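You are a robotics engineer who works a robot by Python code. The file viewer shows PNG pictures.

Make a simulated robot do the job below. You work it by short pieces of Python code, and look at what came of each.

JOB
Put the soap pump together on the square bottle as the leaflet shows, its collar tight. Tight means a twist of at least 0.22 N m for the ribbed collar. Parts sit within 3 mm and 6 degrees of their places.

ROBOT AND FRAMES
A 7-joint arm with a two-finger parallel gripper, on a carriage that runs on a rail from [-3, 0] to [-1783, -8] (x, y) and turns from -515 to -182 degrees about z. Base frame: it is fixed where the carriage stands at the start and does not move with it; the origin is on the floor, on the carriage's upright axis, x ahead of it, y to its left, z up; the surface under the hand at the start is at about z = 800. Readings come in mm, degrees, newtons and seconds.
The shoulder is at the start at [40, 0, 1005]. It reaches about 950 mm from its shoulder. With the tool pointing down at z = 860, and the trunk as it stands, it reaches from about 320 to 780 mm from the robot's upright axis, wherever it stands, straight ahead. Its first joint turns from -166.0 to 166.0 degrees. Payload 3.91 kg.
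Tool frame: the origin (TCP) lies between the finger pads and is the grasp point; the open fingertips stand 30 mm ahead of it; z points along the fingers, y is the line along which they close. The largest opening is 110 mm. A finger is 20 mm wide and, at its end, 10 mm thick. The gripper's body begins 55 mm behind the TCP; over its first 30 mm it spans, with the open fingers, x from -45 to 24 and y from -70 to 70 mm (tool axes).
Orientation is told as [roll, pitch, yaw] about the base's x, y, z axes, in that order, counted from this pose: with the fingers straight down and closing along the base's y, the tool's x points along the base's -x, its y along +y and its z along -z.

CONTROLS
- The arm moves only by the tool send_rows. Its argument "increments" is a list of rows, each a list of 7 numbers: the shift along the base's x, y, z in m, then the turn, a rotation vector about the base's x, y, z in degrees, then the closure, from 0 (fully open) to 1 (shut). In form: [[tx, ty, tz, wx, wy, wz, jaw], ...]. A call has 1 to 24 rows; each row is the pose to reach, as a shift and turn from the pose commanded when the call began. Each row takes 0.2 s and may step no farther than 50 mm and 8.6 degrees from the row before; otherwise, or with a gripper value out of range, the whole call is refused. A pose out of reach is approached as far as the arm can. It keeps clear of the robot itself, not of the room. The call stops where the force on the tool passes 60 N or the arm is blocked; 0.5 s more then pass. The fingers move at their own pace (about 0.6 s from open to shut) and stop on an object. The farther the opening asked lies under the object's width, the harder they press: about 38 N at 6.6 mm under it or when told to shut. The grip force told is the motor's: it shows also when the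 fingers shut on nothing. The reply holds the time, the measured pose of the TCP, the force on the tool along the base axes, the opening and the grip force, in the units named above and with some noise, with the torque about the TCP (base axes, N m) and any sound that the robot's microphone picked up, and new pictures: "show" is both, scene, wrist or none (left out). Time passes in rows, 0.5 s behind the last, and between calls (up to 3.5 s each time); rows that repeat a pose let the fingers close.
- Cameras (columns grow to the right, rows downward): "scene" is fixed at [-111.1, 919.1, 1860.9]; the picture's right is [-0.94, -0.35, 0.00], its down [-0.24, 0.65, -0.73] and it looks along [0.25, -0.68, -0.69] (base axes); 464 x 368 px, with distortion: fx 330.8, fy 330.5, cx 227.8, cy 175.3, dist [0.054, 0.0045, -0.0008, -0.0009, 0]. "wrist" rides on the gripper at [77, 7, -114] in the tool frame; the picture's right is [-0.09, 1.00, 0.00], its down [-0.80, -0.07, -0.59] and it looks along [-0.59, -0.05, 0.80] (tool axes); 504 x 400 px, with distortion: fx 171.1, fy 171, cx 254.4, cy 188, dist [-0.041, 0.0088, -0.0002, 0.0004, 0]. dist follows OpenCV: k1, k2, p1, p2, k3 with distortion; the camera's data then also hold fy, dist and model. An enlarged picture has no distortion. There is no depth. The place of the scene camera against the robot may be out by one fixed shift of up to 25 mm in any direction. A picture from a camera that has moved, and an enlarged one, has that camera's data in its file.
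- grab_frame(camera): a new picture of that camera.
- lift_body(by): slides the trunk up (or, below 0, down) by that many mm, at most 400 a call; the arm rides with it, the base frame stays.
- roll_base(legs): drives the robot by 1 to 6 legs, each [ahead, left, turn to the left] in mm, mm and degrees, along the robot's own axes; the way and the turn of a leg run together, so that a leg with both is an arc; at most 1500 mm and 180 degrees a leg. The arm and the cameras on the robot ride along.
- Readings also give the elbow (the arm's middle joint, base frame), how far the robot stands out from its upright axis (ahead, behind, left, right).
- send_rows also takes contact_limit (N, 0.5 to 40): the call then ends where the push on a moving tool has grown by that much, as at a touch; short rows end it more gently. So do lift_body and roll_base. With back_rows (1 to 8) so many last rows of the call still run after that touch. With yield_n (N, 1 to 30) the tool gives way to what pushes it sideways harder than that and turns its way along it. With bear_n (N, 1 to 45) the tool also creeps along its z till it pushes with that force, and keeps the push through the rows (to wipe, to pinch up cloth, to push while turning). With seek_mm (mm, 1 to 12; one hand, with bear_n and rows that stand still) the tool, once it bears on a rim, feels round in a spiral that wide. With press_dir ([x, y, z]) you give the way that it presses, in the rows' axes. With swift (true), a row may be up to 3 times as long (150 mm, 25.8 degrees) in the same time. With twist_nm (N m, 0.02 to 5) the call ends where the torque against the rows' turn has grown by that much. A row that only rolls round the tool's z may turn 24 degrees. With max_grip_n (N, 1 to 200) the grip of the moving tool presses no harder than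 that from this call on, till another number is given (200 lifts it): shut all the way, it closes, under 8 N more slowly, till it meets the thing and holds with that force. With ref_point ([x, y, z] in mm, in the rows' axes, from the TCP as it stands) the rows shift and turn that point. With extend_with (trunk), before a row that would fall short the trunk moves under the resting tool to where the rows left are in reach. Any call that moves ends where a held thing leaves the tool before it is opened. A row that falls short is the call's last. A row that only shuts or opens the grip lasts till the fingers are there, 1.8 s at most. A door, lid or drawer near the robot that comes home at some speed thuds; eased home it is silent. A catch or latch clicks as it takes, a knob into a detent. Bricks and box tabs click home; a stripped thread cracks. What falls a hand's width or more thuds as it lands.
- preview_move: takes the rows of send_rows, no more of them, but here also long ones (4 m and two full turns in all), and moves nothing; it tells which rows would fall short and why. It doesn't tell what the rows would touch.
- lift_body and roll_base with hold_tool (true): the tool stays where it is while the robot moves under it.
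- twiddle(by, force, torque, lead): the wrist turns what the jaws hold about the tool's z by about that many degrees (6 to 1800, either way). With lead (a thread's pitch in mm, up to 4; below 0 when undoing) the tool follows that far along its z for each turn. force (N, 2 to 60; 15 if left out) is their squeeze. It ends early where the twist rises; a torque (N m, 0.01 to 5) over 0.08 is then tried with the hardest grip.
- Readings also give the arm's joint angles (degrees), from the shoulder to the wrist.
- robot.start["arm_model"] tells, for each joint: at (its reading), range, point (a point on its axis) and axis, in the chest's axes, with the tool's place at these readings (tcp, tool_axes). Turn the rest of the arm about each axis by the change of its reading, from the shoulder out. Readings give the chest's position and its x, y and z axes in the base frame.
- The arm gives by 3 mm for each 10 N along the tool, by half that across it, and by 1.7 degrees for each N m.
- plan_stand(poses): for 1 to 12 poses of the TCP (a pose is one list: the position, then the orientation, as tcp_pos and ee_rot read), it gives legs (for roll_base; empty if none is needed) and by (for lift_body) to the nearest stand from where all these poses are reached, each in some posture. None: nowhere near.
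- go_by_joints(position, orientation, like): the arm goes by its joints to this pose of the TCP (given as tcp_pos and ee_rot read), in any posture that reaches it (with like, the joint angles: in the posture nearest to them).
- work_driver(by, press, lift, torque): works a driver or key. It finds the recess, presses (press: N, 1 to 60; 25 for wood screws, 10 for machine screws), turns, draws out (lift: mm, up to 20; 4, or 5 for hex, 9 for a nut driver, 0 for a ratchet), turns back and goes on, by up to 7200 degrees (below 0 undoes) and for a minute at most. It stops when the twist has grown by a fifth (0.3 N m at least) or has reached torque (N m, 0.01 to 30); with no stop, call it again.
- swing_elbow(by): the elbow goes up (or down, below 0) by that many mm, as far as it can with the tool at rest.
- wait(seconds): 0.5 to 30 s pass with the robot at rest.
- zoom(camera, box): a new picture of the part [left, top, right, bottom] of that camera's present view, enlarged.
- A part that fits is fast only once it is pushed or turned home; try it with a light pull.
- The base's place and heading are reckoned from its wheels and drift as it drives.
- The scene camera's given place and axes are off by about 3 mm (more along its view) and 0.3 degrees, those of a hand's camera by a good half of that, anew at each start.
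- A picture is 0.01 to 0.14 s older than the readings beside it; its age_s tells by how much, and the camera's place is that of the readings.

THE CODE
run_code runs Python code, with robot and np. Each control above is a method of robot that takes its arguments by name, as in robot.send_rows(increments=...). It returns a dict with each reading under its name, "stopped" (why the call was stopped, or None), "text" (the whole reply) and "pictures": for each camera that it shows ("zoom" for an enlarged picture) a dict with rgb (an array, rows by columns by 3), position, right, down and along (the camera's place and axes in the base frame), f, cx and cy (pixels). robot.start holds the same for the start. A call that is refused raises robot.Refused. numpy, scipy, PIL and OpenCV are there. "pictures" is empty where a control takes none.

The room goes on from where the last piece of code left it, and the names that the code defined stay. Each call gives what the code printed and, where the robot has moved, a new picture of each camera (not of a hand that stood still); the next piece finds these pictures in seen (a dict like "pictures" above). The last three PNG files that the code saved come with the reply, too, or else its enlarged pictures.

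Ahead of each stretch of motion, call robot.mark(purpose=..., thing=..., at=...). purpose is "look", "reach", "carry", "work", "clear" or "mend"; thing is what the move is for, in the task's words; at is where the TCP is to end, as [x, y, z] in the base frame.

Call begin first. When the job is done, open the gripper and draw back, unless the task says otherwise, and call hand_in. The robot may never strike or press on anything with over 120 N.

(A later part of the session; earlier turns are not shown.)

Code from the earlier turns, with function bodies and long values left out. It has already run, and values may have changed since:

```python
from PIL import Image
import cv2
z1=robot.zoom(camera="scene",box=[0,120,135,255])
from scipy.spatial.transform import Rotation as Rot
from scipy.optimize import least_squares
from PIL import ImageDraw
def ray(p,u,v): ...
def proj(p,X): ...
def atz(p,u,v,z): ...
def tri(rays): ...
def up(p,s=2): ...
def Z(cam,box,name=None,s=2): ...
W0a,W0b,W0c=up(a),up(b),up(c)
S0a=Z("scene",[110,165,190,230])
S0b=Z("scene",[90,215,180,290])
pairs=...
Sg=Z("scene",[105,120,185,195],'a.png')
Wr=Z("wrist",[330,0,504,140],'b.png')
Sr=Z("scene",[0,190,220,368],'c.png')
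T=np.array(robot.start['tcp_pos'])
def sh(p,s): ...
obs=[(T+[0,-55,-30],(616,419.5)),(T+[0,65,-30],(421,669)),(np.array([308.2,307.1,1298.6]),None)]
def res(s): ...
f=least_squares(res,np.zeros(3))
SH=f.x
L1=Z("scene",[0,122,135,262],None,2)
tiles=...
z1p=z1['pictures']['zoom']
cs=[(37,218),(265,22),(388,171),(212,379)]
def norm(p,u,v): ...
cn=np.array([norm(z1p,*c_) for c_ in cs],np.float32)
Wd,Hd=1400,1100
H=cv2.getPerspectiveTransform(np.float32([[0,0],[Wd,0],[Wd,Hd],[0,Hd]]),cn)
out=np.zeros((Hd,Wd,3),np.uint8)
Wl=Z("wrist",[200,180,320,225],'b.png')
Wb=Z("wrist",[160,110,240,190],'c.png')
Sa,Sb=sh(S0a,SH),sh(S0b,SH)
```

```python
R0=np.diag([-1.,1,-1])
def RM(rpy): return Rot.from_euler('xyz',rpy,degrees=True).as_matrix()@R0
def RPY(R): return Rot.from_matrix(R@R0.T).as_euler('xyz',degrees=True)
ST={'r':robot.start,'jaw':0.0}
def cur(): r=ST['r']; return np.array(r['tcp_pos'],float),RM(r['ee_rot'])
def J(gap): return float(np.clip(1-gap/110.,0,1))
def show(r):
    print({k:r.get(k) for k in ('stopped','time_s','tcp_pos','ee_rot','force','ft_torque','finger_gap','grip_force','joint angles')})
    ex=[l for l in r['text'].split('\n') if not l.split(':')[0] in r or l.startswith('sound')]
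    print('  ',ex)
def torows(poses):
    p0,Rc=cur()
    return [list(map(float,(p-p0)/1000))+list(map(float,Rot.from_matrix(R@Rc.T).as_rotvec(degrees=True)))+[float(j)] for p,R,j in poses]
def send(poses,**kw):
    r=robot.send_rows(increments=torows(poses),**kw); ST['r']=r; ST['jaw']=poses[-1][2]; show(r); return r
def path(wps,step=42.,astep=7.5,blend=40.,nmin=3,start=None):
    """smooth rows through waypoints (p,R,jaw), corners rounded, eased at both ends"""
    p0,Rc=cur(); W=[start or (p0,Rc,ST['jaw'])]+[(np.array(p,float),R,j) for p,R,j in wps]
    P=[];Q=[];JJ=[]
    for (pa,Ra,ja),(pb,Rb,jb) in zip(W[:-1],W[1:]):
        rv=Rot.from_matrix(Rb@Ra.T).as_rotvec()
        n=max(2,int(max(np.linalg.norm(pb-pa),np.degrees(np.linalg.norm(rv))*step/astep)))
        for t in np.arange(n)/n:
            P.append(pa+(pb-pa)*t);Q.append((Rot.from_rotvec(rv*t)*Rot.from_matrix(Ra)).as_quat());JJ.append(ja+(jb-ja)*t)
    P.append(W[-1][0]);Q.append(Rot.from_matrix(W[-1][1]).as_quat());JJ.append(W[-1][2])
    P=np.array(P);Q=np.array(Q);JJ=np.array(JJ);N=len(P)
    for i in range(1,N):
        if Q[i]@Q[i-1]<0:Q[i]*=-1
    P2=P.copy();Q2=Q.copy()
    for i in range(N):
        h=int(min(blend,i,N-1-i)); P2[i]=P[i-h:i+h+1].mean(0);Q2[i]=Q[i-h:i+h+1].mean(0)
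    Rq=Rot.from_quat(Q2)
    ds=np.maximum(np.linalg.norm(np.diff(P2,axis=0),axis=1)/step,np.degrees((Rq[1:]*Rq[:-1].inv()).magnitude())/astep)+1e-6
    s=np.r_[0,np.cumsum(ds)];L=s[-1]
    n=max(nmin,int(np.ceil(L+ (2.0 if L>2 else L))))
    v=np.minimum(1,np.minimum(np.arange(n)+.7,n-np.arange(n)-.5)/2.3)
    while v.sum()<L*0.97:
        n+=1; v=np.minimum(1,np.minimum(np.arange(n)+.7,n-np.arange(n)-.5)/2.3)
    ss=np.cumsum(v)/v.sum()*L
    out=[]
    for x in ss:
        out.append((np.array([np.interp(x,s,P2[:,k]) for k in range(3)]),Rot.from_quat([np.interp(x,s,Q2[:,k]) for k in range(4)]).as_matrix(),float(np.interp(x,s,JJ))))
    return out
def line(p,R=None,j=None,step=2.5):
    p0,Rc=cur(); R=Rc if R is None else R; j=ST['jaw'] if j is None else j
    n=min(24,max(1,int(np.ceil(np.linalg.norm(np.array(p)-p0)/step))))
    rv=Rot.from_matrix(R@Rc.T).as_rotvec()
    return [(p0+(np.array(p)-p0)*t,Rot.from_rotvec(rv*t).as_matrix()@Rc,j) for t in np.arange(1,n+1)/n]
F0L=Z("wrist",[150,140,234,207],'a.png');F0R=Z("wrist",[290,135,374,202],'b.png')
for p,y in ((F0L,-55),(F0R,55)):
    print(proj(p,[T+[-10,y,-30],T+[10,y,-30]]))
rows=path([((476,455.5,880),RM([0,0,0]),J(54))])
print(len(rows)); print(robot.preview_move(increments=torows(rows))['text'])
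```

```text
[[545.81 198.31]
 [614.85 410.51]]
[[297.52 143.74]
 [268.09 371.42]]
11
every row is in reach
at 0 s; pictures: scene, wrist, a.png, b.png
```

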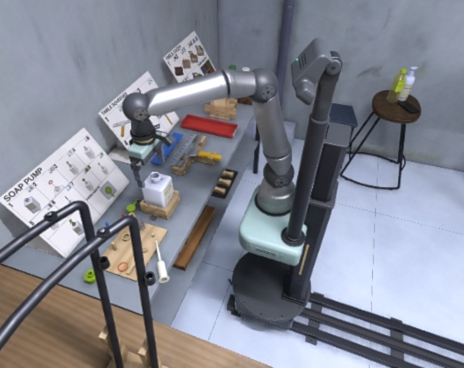

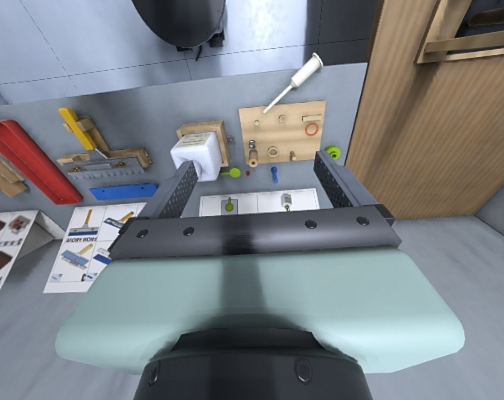

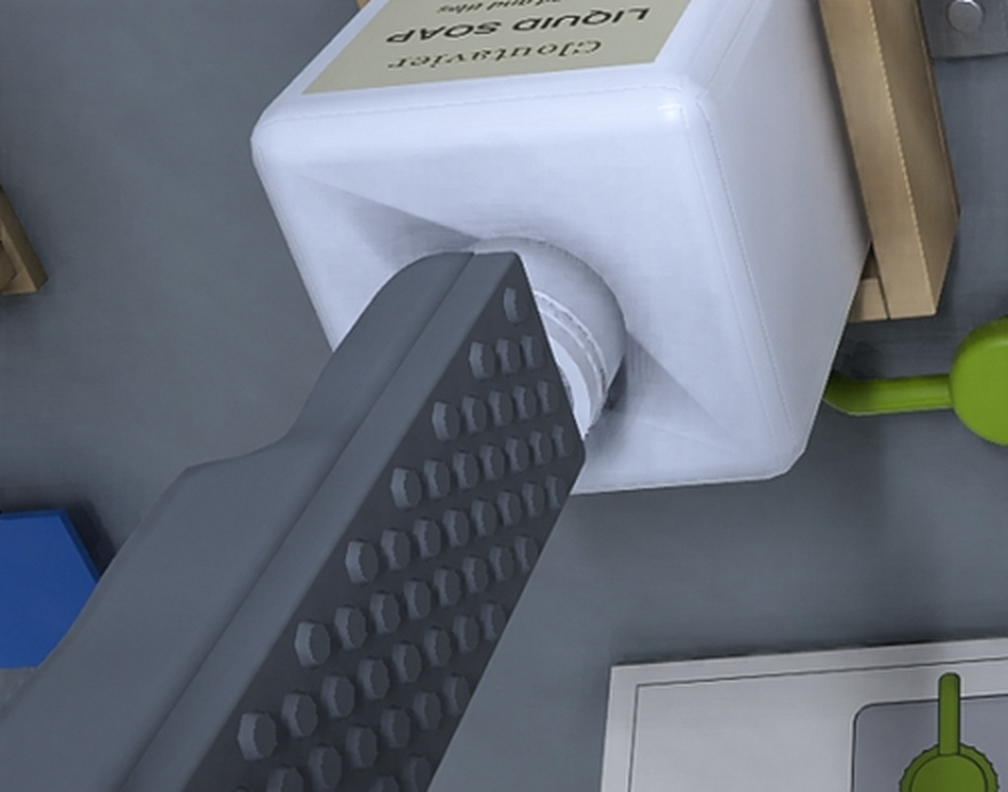

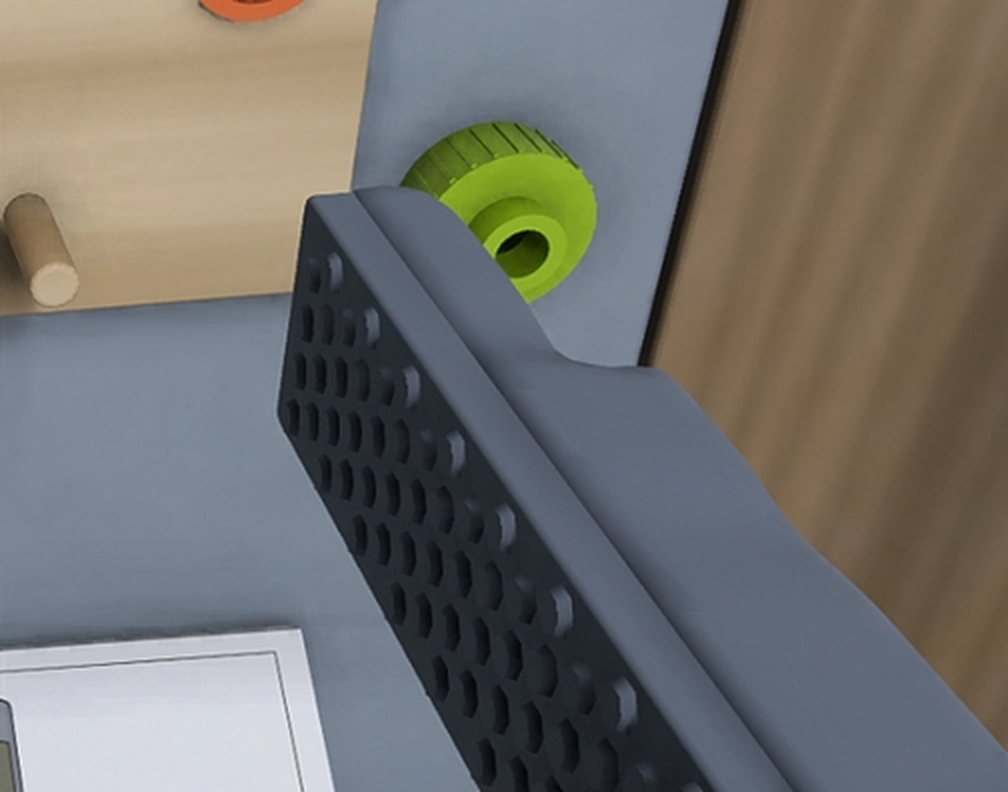

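```python
W0full=robot.start['pictures']['wrist']
S0n=Z("scene",[125,162,185,210]); S0n2=Z("scene",[75,245,135,293])
robot.mark(purpose="reach",thing="gasket",at=[476,455.5,838])
r=send(rows)
W1g=Z("wrist",[205,105,305,185],'a.png')
W1o=Z("wrist",[100,10,420,220],'b.png')
S1=Z("scene",[85,215,165,280],'c.png')
print(proj(W1g,[[476,455.5,810]]))
```

```text
{'stopped': None, 'time_s': 3.0, 'tcp_pos': [476.0, 454.6, 881.4], 'ee_rot': [0.0, 0.0, -0.2], 'force': [0.0, 0.3, -0.4], 'ft_torque': [0.02, -0.04, 0.0], 'finger_gap': 54.0, 'grip_force': 0.1, 'joint angles': [-37.4, 47.4, 14.9, 74.6, -12.6, 59.7, 54.2]}
   []
[[507.43 412.11]]
at 3 s; pictures: scene, wrist, a.png, b.png, c.png
```

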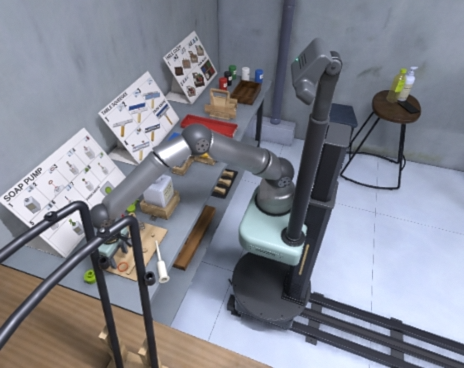

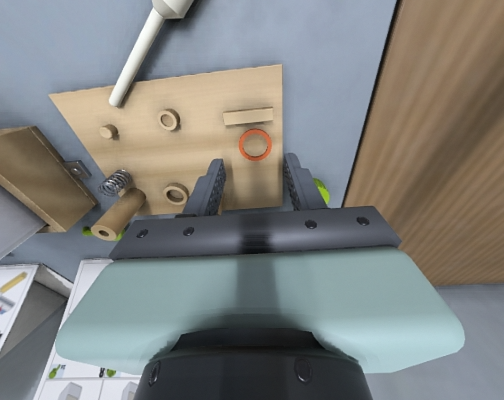

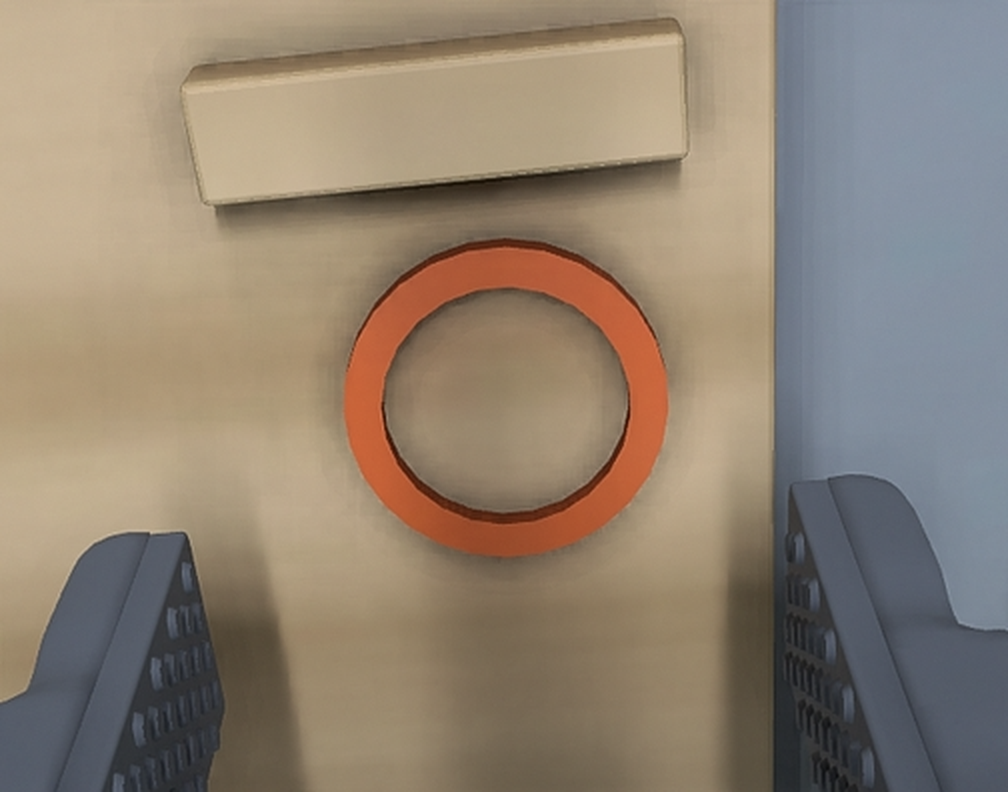

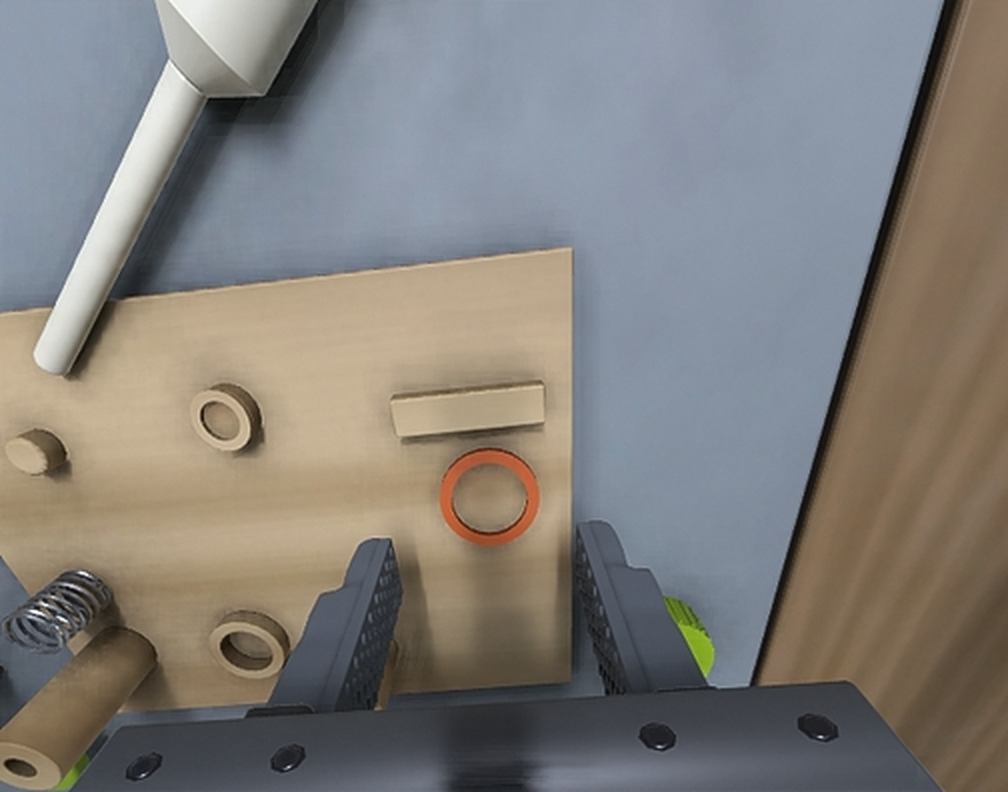

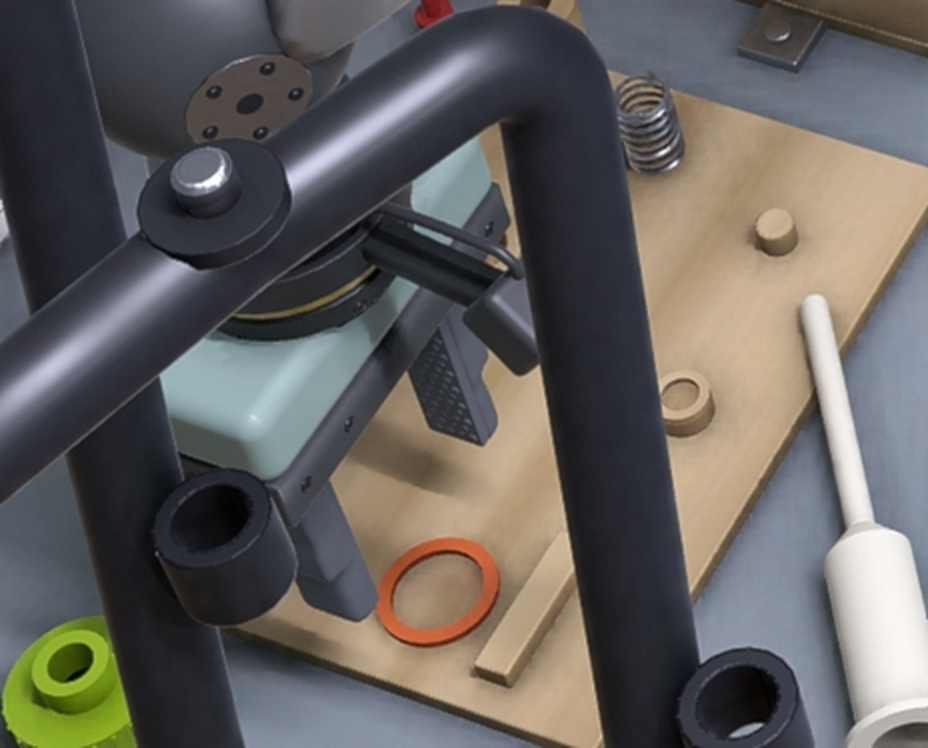

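```python
W1a=Z("wrist",[40,70,200,170],'a.png')
W1b=Z("wrist",[60,150,200,250],'b.png')
W1f=Z("wrist",[205,140,305,210],'c.png')
W1t=Z("wrist",[100,0,220,110])
def tooltag(*ps):
    for p in ps: p['T'],p['R']=cur()
tooltag(W1a,W1b,W1f,W1g,W1o,W1t,S1)
for p in (W0a,W0b,W0c,F0L,F0R,Wb,Wl,Sg): p['T'],p['R']=np.array(robot.start['tcp_pos']),RM(robot.start['ee_rot'])
for p in (W0a,W1a): print(p['R'].T@(p['position']-p['T']), np.round(p['R'].T@np.array([p['right'],p['down'],p['along']]).T,4).tolist())
```

```text
[  75.41    6.47 -114.6 ] [[-0.0874, -0.8004, -0.593], [0.9963, -0.0691, -0.0534], [0.0016, -0.5955, 0.8034]]
[  77.42    6.43 -114.2 ] [[-0.0866, -0.8015, -0.5918], [0.9962, -0.0705, -0.0505], [-0.0012, -0.594, 0.8046]]
at 3 s; pictures: a.png, b.png, c.png
```

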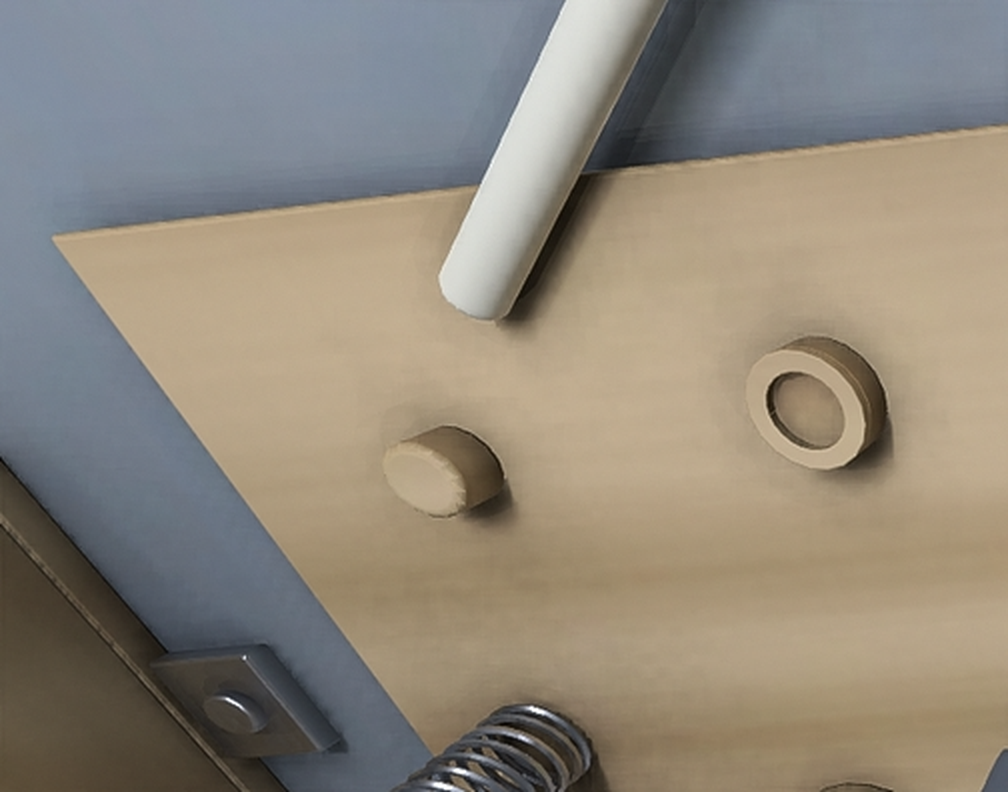

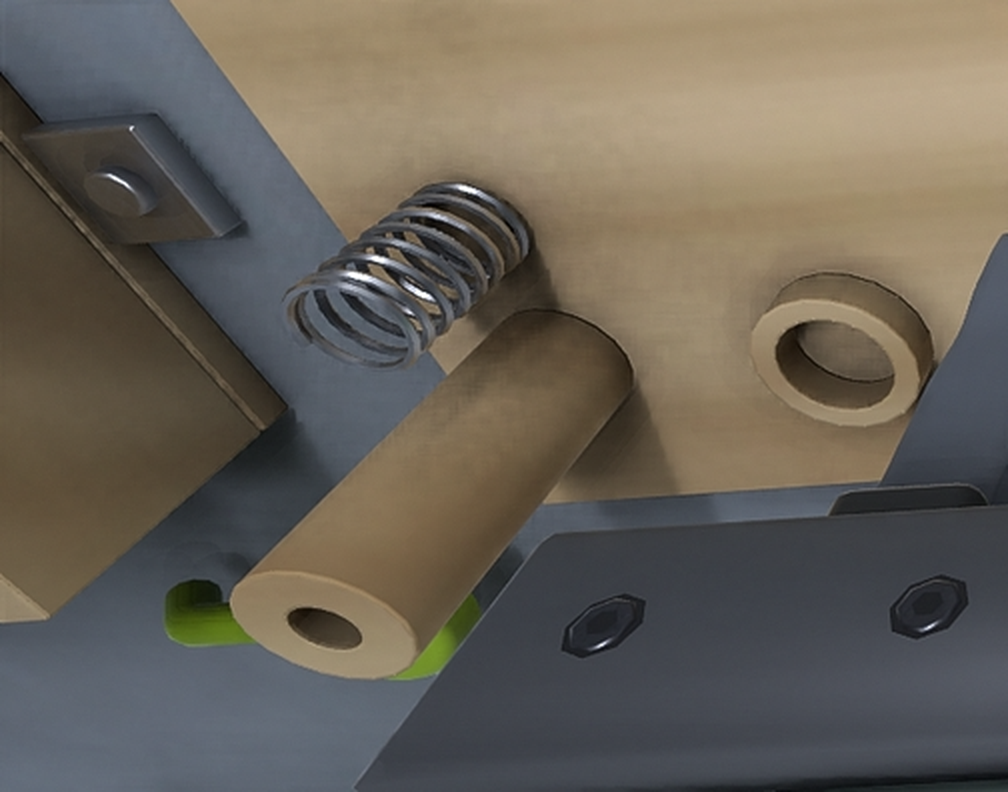

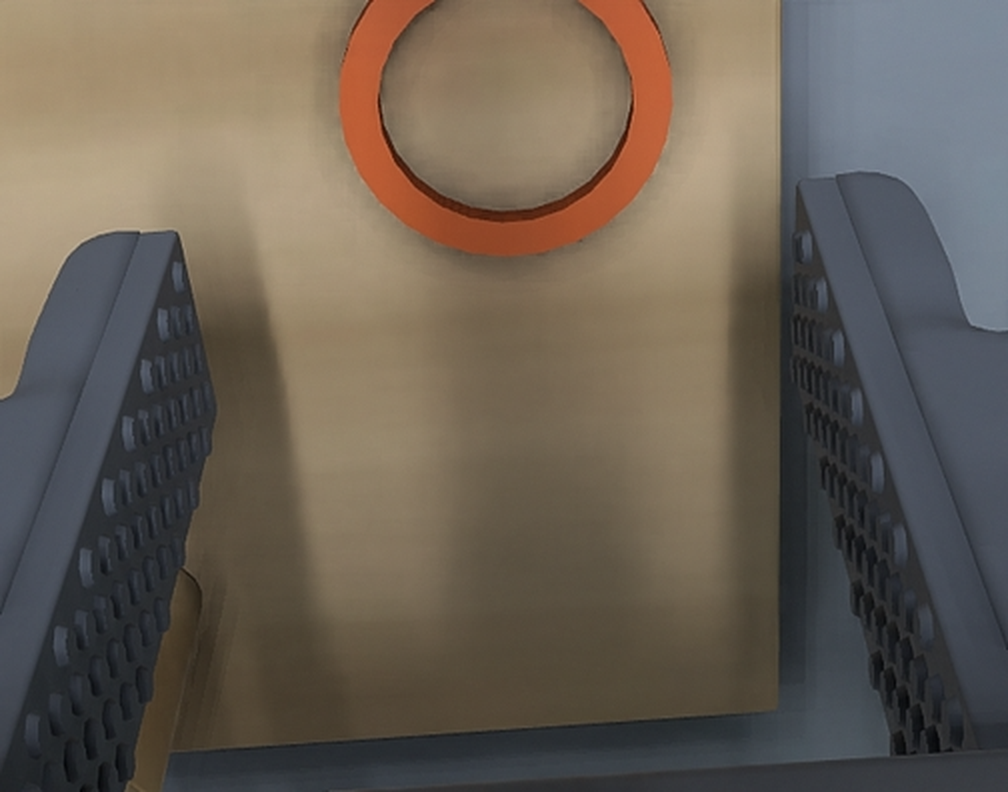

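```python
for i in range(3):
    g=robot.grab_frame(camera="wrist"); print([k for k in g], g['text']); p=g['pictures']['wrist']; print(p['position'],p['along'].tolist())
print(r['text']); print(r['pictures'].keys())
print(seen['wrist']['position'],W1g['position'],W1a['position'])
pv=robot.preview_move(increments=[[0,0,0,0,0,0,J(54)]]); print({k:v for k,v in pv.items() if k!='pictures'})
```

```text
['stopped', 'text', 'taken', 'pictures'] taken
[398.6 461.3 995.6] [0.5916, -0.0526, -0.8046]
['stopped', 'text', 'taken', 'pictures'] taken
[398.6 461.3 995.6] [0.5916, -0.0526, -0.8046]
['stopped', 'text', 'taken', 'pictures'] taken
[398.6 461.3 995.6] [0.5916, -0.0526, -0.8046]
time_s: 3.0
tcp_pos: [476.0, 454.6, 881.4]
ee_rot: [0.0, 0.0, -0.2]
force: [0.0, 0.3, -0.4]
ft_torque: [0.02, -0.04, 0.0]
finger_gap: 54.0
grip_force: 0.1
joint angles: [-37.4, 47.4, 14.9, 74.6, -12.6, 59.7, 54.2]
elbow: [273.1, 193.4, 1235.8]
joints allow a turn about the tool's z of: [150.0, -250.0]
trunk travel left (down, up): [-450.0, 140.0]
robot x, y, heading: [0.6, -1.2, -0.0]
stands out: [531.0, 1993.0, 512.0, 209.0]
chest position: [0.9, -0.8, 1004.9]
chest axes: [[1.0, 0.0, 0.0], [0.0, 1.0, 0.0], [0.0, 0.0, 1.0]]
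dict_keys([])
[398.6 461.3 995.6] [398.6 461.3 995.6] [398.6 461.3 995.6]
{'stopped': None, 'text': 'every row is in reach', 'every row is in reach': ''}
at 3 s; pictures: scene, wrist
```

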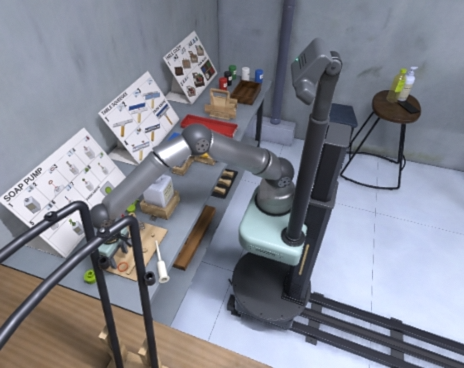

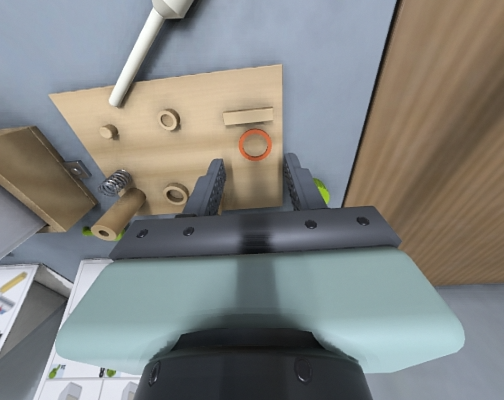

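```python
CR=np.array([[-0.0870,-0.8010,-0.5924],[0.9962,-0.0698,-0.0520],[0.0002,-0.5947,0.8040]])  # columns right, down, along in tool
CR=Rot.from_matrix(CR).as_matrix()
def intool(p,t,dr=np.zeros(3)):
    q=dict(p);M=Rot.from_rotvec(np.radians(dr)).as_matrix()@CR
    q['position']=np.array(t);q['right'],q['down'],q['along']=M.T; return q
fo=[(F0L,110.1,10,-1,(518,252)),(F0L,110.1,-10,-1,(585,462)),(F0R,110.1,10,1,(308,197)),(F0R,110.1,-10,1,(277,420)),
    (W1f,54,10,-1,(177,232)),(W1f,54,-10,-1,(216,410)),(W1f,54,10,1,(798,180)),(W1f,54,-10,1,(791,368)),(W1g,54,10,-1,(186,533)),(W1g,54,10,1,(791,483))]
def rf(x):
    return np.concatenate([proj(intool(p,x[:3]),[sx*x[4]/10,sy*(g/2+x[3]),30])[0]-uv for p,g,sx,sy,uv in fo])
f=least_squares(rf,[77,7,-114,0,10]);print(f.x,f.fun)
```

```text
[  77.66    7.25 -110.68    0.92    9.78] [-1.72 -0.09  1.12 -3.66 -0.56  0.72  0.18 -0.83 -0.16 -0.98  0.69  2.71 -0.93  1.47  2.75  1.89  0.01 -1.27 -0.9   0.48]
at 3 s; pictures: none, as the robot has not moved
```

```python
CT0=np.array([76.8,6.7,-114.3])
POSE={}
def regpose(k,p,T,R):
    Rc=np.array([p['right'],p['down'],p['along']]).T@CR.T
    Rm=Rot.from_matrix([Rc,R]).mean().as_matrix()
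    POSE[k]=((np.array(p['position'])-Rm@CT0+T)/2,Rm)
regpose(0,W0a,W0a['T'],W0a['R']);regpose(1,W1a,W1a['T'],W1a['R'])
for p in (W0a,W0b,W0c,F0L,F0R,Wb,Wl,Sg): p['k']=0
for p in (W1a,W1b,W1f,W1g,W1o,W1t,S1): p['k']=1
OB={
 'screw':[(S0a,496,603),(W0a,236,181),(W1a,227,714),(S1,779,30)],
 'red':[(S0a,146,565),(W0a,423,570)],
 'head':[(S0a,245,487),(W0a,283,538)],
 'blue':[(S0b,180,74),(W0a,738,640)],
 'peg':[(S0b,244,277),(W0a,941,381)],
 'ring':[(S0b,372,213),(W0a,705,311),(W1b,835,363)],
 'smring':[(S0b,556,341),(W0b,192,172),(W1a,805,409),(S1,681,393)],
 'gasket':[(S0b,343,512),(W0b,518,286),(W1g,506,398),(S1,438,590)],
 'collar':[(S0b,24,575),(W0b,765,577),(F0R,523,253),(S1,69,660)],
 'spring':[(S0a,361,662),(W0a,473,252),(W1b,352,322)],
 'post':[(S0a,254,572),(W0a,484,432),(W1b,324,628)],
 'bcorner':[(S0b,480,654),(W0c,809,588),(W1o,573,250)],
 'bcorner2':[(S0b,785,151),(W1a,53,239)],
 'barA':[(W0b,419,193),(W1g,205,205)],
 'barB':[(W0b,627,173),(W1g,688,155),(S0b,376,576),(S1,476,665)],
 'hNL':[(S0a,641,531),(Wb,706,169)],'hFL':[(S0a,346,444),(Wb,787,561),(W1b,50,619)],
 'lab':[(S0a,607,303),(Wb,552,350)],
}
# finger corners seen by the scene camera: picture, tool point (z is the visible tip), pixel
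FS=[(Sg,(-10,-56),(591,413)),(Sg,(10,-56),(641,426)),(S1,(-10,-28),(430,429)),(S1,(10,-28),(481,445))]
CAL={}
def camof(p,c):
    q=dict(p)
    if p.get('cam','wrist')=='scene':
        M=Rot.from_rotvec(np.radians(c['sr'])).as_matrix()
        q['position']=np.array(p['position'])+c['st']
        for k in ('right','down','along'): q[k]=M@np.array(p[k])
    else:
        T,R=toolof(p['k'],c)
        M=R@Rot.from_rotvec(np.radians(c['wr'])).as_matrix()@CR
        q['position']=T+R@c['wt']; q['right'],q['down'],q['along']=M.T
    return q
def toolof(k,c):
    T,R=POSE[k]; d=c['dp'].get(k,np.zeros(6))
    return T+d[:3],Rot.from_rotvec(np.radians(d[3:])).as_matrix()@R
PT={}
EXTRA=[]
def bundle(verbose=True):
    ks=list(POSE);names=list(OB)
    def unp(x):
        c=dict(st=x[0:3],sr=x[3:6],wt=x[6:9],wr=x[9:12],tip=x[12],e=x[13],dp={k:x[14+6*i:20+6*i] for i,k in enumerate(ks)})
        o=14+6*len(ks); return c,{n:x[o+3*i:o+3*i+3] for i,n in enumerate(names)}
    c0=dict(st=SH,sr=np.zeros(3),wt=CT0,wr=np.zeros(3),dp={})
    x0=np.r_[SH,0,0,0,CT0,0,0,0,29,1,np.zeros(6*len(ks)),np.concatenate([tri([ray(camof(o[0],c0),o[1],o[2]) for o in OB[n]])[0] for n in names])]
    def rs(x):
        c,P=unp(x);r=[c['st']/15,c['sr']/0.25,(c['wt']-CT0)/1.7,c['wr']/0.17,[(c['tip']-30)/2]]
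        for k in ks: r.append(c['dp'][k]/[.5,.5,.5,.06,.06,.06])
        cache={}
        for n in names:
            for p,u,v in OB[n]:
                if id(p) not in cache: cache[id(p)]=camof(p,c)
                r.append((proj(cache[id(p)],P[n])[0]-[u,v])/1.5)
        for p,g,sx,sy,uv in fo: r.append((proj(intool(p,c['wt'],c['wr']),[sx*.98,sy*(g/2+c['e']),c['tip']])[0]-uv)/2)
        for p,xy,uv in FS:
            T,R=toolof(p['k'],c); r.append((proj(camof(p,c),T+R@[xy[0],xy[1],c['tip']])[0]-uv)/2)
        for fn in EXTRA: r.append(fn(c,P))
        return np.concatenate(r)
    f=least_squares(rs,x0,loss='soft_l1');c,P=unp(f.x);CAL.update(c);PT.update(P)
    if verbose:
        print(c);print('rms',np.sqrt(np.mean(f.fun**2)))
        for n in names: print(n,P[n],[round(float(np.linalg.norm(proj(camof(p,c),P[n])[0]-[u,v])),1) for p,u,v in OB[n]])
bundle()
print(toolof(1,CAL)[0])
```

```text
{'st': array([15.73,  7.72, -2.68]), 'sr': array([-0.09, -0.08, -0.15]), 'wt': array([  77.85,    7.04, -113.13]), 'wr': array([-0.08,  0.03,  0.  ]), 'tip': np.float64(28.094493798292362), 'e': np.float64(1.0735181796842028), 'dp': {0: array([ 0.04, -0.05, -0.01, -0.01,  0.01, -0.02]), 1: array([-0.05,  0.04,  0.01,  0.01, -0.01,  0.02])}}
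rms 0.7227577225106445
screw [485.11 222.49 811.5 ] [2.6, 1.1, 0.5, 0.7]
red [602.05 259.06 824.09] [0.1, 0.0]
head [583.08 221.34 832.18] [1.2, 1.0]
blue [598.92 346.   876.56] [0.4, 0.3]
peg [540.31 402.01 850.18] [0.1, 0.0]
ring [530.08 343.94 818.9 ] [2.0, 0.6, 0.3]
smring [434.99 371.52 820.39] [2.1, 0.9, 0.5, 0.6]
gasket [472.35 456.15 812.44] [1.0, 2.3, 2.7, 1.7]
collar [550.41 524.42 834.51] [0.7, 0.9, 0.4, 2.5]
spring [496.99 283.99 842.43] [3.8, 2.4, 1.6]
post [530.24 284.14 877.58] [0.8, 1.1, 0.4]
bcorner [400.52 486.17 808.29] [3.1, 0.4, 2.7]
bcorner2 [401.12 256.68 809.4 ] [1.6, 0.5]
barA [445.84 427.42 818.98] [1.3, 0.4]
barB [445.33 476.98 818.89] [2.9, 1.4, 2.8, 3.0]
hNL [428.58 209.25 857.23] [0.7, 0.4]
hFL [543.43 210.17 859.84] [2.0, 0.6, 0.4]
lab [440.9  185.88 942.87] [0.1, 0.0]
[475.62 454.56 881.34]
at 3 s; pictures: none, as the robot has not moved
```

```python
Rd=RM([0,0,0])
zs=[876,871,866,861,856,852,848.5,846,844,842.5,841.3,840.3,839.3,838.3,837.3,836.3,835.3,834.3]
p0,_=cur()
rows=[]
for i,z in enumerate(zs):
    t=min(1,(i+1)/5); rows.append((np.array([p0[0]+(472.8-p0[0])*t,p0[1]+(456.2-p0[1])*t,z]),Rd,J(54-6*t)))
r=send(rows,contact_limit=3)
def snap(k,*specs):
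    out=[]
    for cam,box,name in specs:
        p=Z(cam,box,name);p['k']=k;out.append(p)
    w=[p for p in out if p['cam']=='wrist']
    T,R=cur(); regpose(k,w[0] if w else robot.grab_frame(camera='wrist')['pictures']['wrist'],T,R)
    if w: print('cam in tool',R.T@(w[0]['position']-T))
    return out
W2,W2b=snap(2,("wrist",[205,125,305,205],'a.png'),("wrist",[190,50,310,140],'b.png'))
```

```text
{'stopped': "stopped in row 15: the force on the tool changed by as much as was asked; the commanded pose now lies on the row's line, as far along as the tool got", 'time_s': 6.6, 'tcp_pos': [473.0, 457.5, 837.1], 'ee_rot': [0.0, 0.1, 0.2], 'force': [-1.1, -0.1, 0.6], 'ft_torque': [0.03, -0.01, 0.02], 'finger_gap': 48.3, 'grip_force': 0.1, 'joint angles': [-38.1, 50.5, 14.2, 75.9, -13.2, 55.2, 54.6]}
   []
cam in tool [  77.38    7.07 -115.77]
at 7 s; pictures: scene, wrist, a.png, b.png
```

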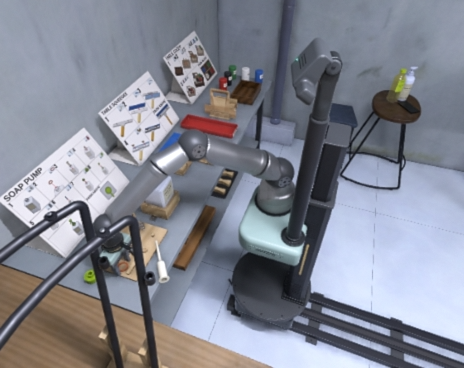

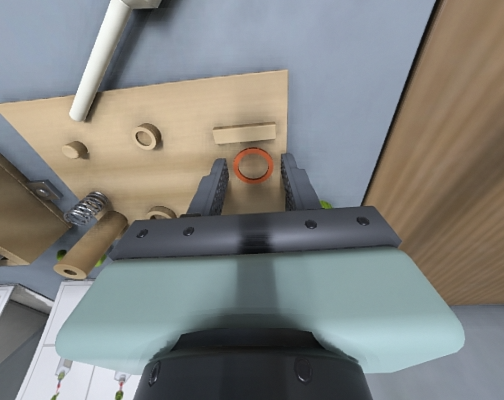

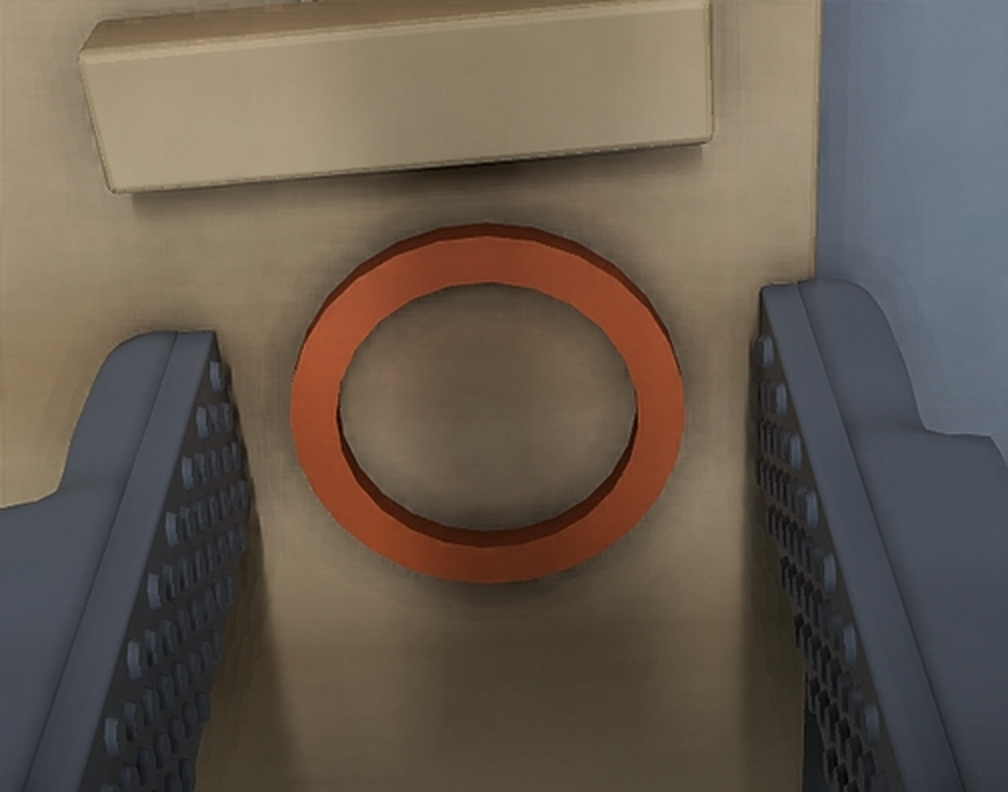

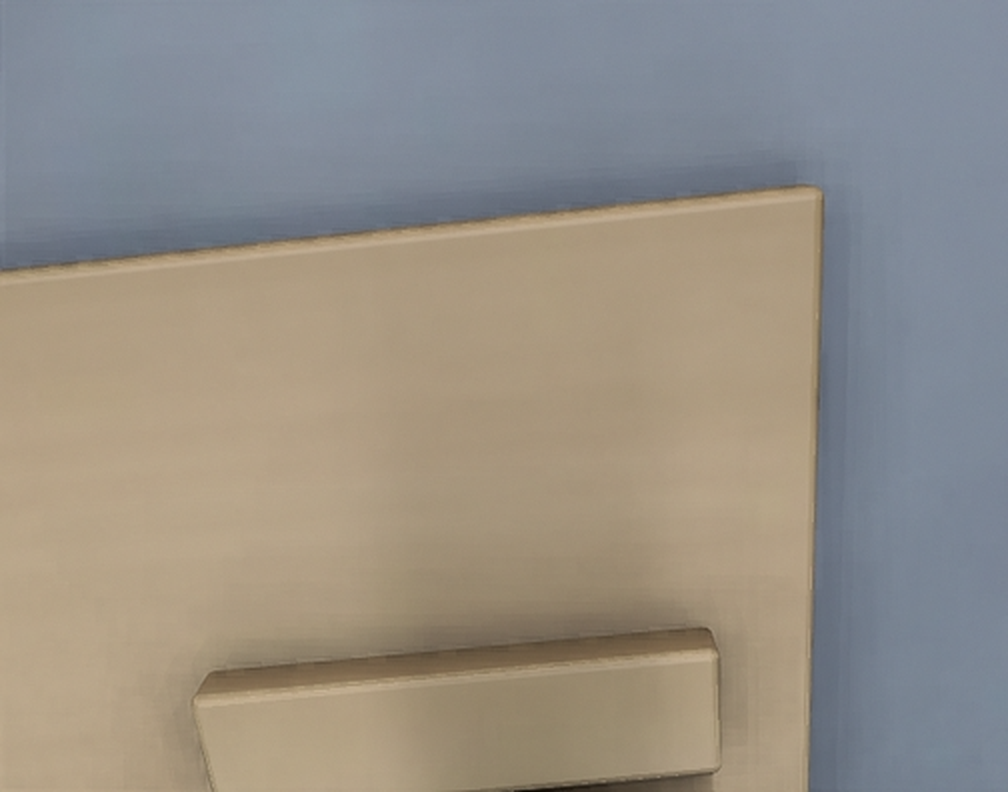

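```python
from scipy.ndimage import map_coordinates,gaussian_filter
def rays(p,uv):
    uv=np.atleast_2d(uv)
    d=np.array(p['along'])+np.outer((uv[:,0]-p['cx'])/p['f'],p['right'])+np.outer((uv[:,1]-p['cy'])/p['f'],p['down'])
    return np.array(p['position']),d
def onz(p,uv,z):
    o,d=rays(p,uv);return o+d*((z-o[2])/d[:,2])[:,None]
def circ(C,r,ang): a=np.radians(ang);return np.array(C)+r*np.stack([np.cos(a),np.sin(a),0*a],1)
def edges(q,C,r,ang,w=1.0,chan=None,sign=0):
    """strongest edge along radial lines, within w mm of the circle; q: camera in the circle's frame"""
    im=q['rgb'].astype(float)
    im=im if chan is None else (im@np.array(chan,float))[...,None]
    im=gaussian_filter(im,(1,1,0));out=[]
    rr=np.linspace(r-w,r+w,61)
    for a in ang:
        uv=proj(q,np.array(C)+np.outer(rr,[np.cos(np.radians(a)),np.sin(np.radians(a)),0]))
        if uv.min()<2 or uv[:,0].max()>im.shape[1]-3 or uv[:,1].max()>im.shape[0]-3: continue
        v=np.stack([map_coordinates(im[...,c],[uv[:,1],uv[:,0]],order=3,prefilter=False) for c in range(im.shape[2])],1)
        g=np.gradient(v,axis=0);g=np.linalg.norm(g,axis=1) if sign==0 else sign*g[:,0]
        i=np.argmax(g[2:-2])+2
        if 2<i<len(rr)-3: out.append(uv[i])
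    return np.array(out)
def fitc(q,uv,z=None,r=None,C0=None):
    def rs(x):
        zz=z if z is not None else x[2];rr=r if r is not None else x[2]
        return np.linalg.norm(onz(q,uv,zz)[:,:2]-x[:2],axis=1)-rr
    x0=np.r_[onz(q,uv,z if z is not None else C0[2])[:,:2].mean(0) if C0 is None else C0[:2],10 if z is not None else C0[2]]
    f=least_squares(rs,x0,loss='soft_l1',f_scale=.1);return f.x,np.median(abs(f.fun))
def draw(q,name,circles=(),pts=(),lines=()):
    im=Image.fromarray(q['rgb'].copy());d=ImageDraw.Draw(im)
    for C,r in circles:
        for u,v in proj(q,circ(C,r,np.arange(0,360,6))): d.ellipse([u-1,v-1,u+1,v+1],fill=(255,0,255))
    for uv in pts:
        for u,v in np.atleast_2d(uv): d.ellipse([u-1.2,v-1.2,u+1.2,v+1.2],fill=(0,255,255))
    for A,B in lines:
        uv=proj(q,[A,B]);d.line([*uv[0],*uv[1]],fill=(255,0,0))
    im.save(name)
A=np.arange(0,360,6)
CIR={}  # name -> list of (picture, edge pixels, radius name)
for p,uv in ((W0b,(518,286)),(W1g,(506,398)),(W2,(487,408))):
    q=camof(p,CAL);C=atz(q,*uv,811);
    eo=edges(q,C,18.7,A,1.5,[1,-1,0],-1) ; x,m=fitc(q,eo,811);C=np.r_[x[:2],811]
    eo=edges(q,C,x[2],A,.9,[1,-.75,0],-1);ei=edges(q,C,x[2]*.76,A,.9,[1,-.75,0],1)
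    print(fitc(q,eo,811),fitc(q,ei,811))
    CIR.setdefault('gasket',[]).extend([(p,eo,'go'),(p,ei,'gi')])
draw(q,'a.png',pts=[eo,ei])
print(toolof(2,CAL))
```

```text
(array([473.62, 456.6 ,  18.53]), np.float64(0.05438129329736263)) (array([473.62, 456.6 ,  14.14]), np.float64(0.03782807543309552))
(array([474.11, 455.97,  18.74]), np.float64(0.02683455724188022)) (array([474.11, 455.96,  14.33]), np.float64(0.026775669066621433))
(array([473.86, 456.94,  18.69]), np.float64(0.03077885226059962)) (array([473.86, 456.95,  14.3 ]), np.float64(0.0281581961065962))
(array([472.69, 457.73, 837.82]), array([[-1., -0., -0.],
       [-0.,  1.,  0.],
       [ 0.,  0., -1.]]))
at 7 s; pictures: a.png
```

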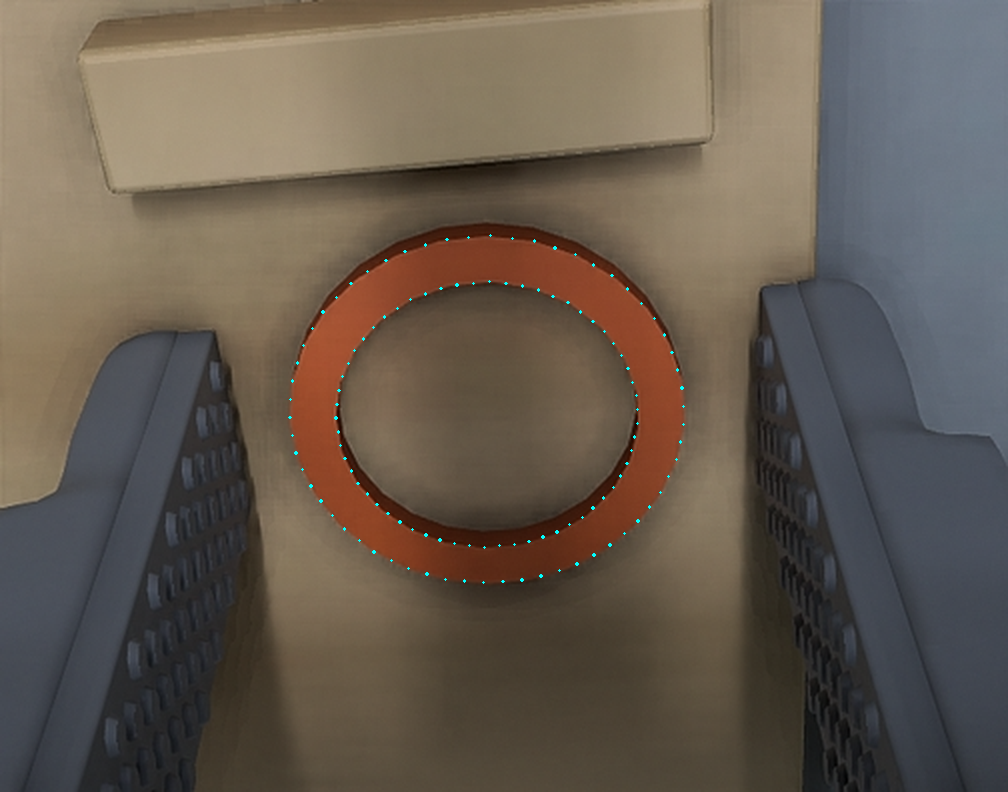

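```python
def rel(rows,**kw):
    r=robot.send_rows(increments=[[x/1000,y/1000,z/1000,a,b,c,j] for x,y,z,a,b,c,j in rows],**kw);ST['r']=r;ST['jaw']=rows[-1][-1];show(r);return r
r=rel([(0.6,-0.6,0,0,0,0,J(42)),(0.6,-0.6,0,0,0,0,1.0),(0.6,-0.6,0,0,0,0,1.0),(0.6,-0.6,0,0,0,0,1.0)],max_grip_n=10)
W3,=snap(3,("wrist",[205,125,305,205],'a.png'))
```

```text
{'stopped': None, 'time_s': 8.2, 'tcp_pos': [472.8, 455.6, 837.1], 'ee_rot': [0.0, 0.1, 0.2], 'force': [-0.8, 0.5, 1.1], 'ft_torque': [0.0, 0.02, 0.01], 'finger_gap': 35.9, 'grip_force': 9.2, 'joint angles': [-38.0, 50.5, 14.1, 75.8, -13.2, 55.3, 54.5]}
   []
cam in tool [  75.98    6.56 -115.57]
at 8 s; pictures: scene, wrist, a.png
```

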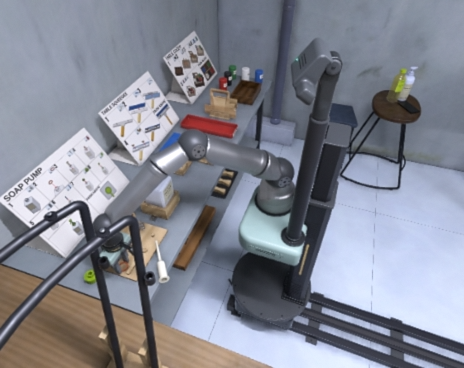

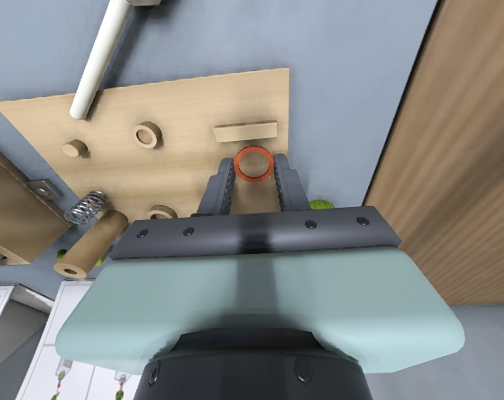

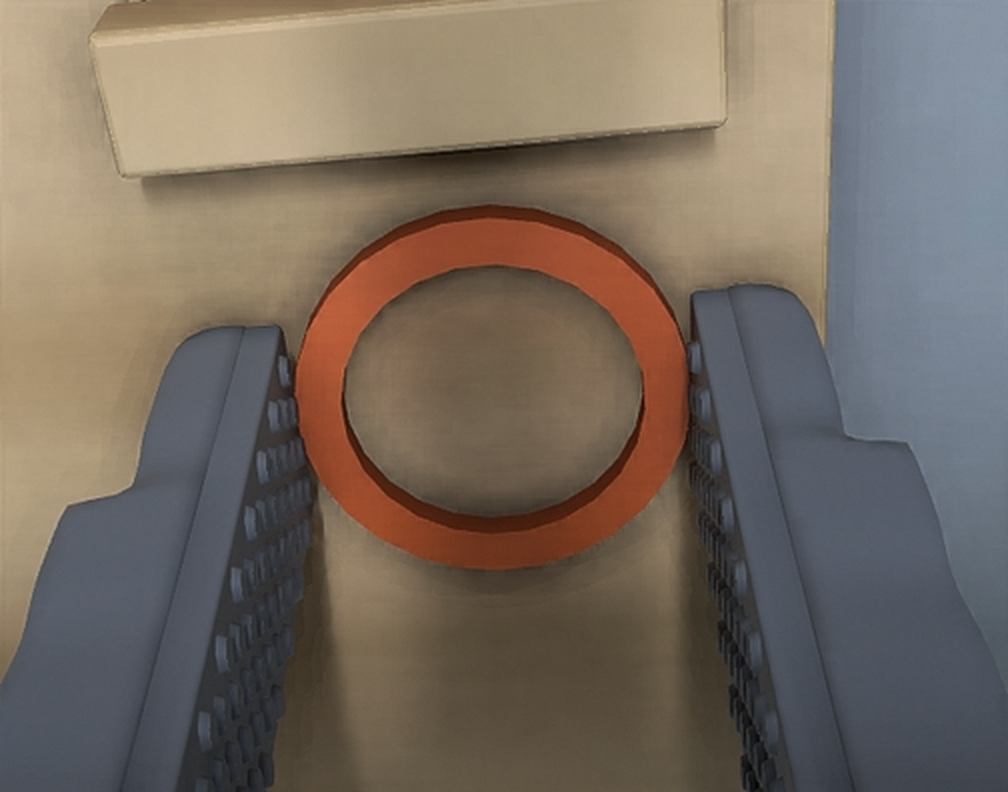

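```python
q=camof(S0a,CAL)
for z in (975,980,985): print(atz(q,519,118,z))
robot.mark(purpose="carry",thing="gasket",at=[487,152,1011])
p0,_=cur()
rows=path([((p0[0],p0[1]-5,930),Rd,1),((483,300,1055),Rd,1),((487,152,1043),Rd,1)],step=36)
print(len(rows))
r=send(rows)
W4,W4b,S4=snap(4,("wrist",[205,115,305,195],'a.png'),("wrist",[170,60,340,195],'b.png'),("scene",[120,150,190,205],'c.png'))
```

```text
[491.39 144.93 975.  ]
[488.07 149.35 980.  ]
[484.75 153.78 985.  ]
14
{'stopped': None, 'time_s': 11.4, 'tcp_pos': [489.0, 153.3, 1045.0], 'ee_rot': [0.1, 0.1, 0.2], 'force': [0.4, -0.6, 1.0], 'ft_torque': [-0.02, -0.03, -0.03], 'finger_gap': 35.9, 'grip_force': 9.4, 'joint angles': [-9.4, 14.6, 11.2, 100.1, -3.0, 65.7, 21.3]}
   []
cam in tool [  75.57    8.16 -114.55]
at 11 s; pictures: scene, wrist, a.png, b.png, c.png
```

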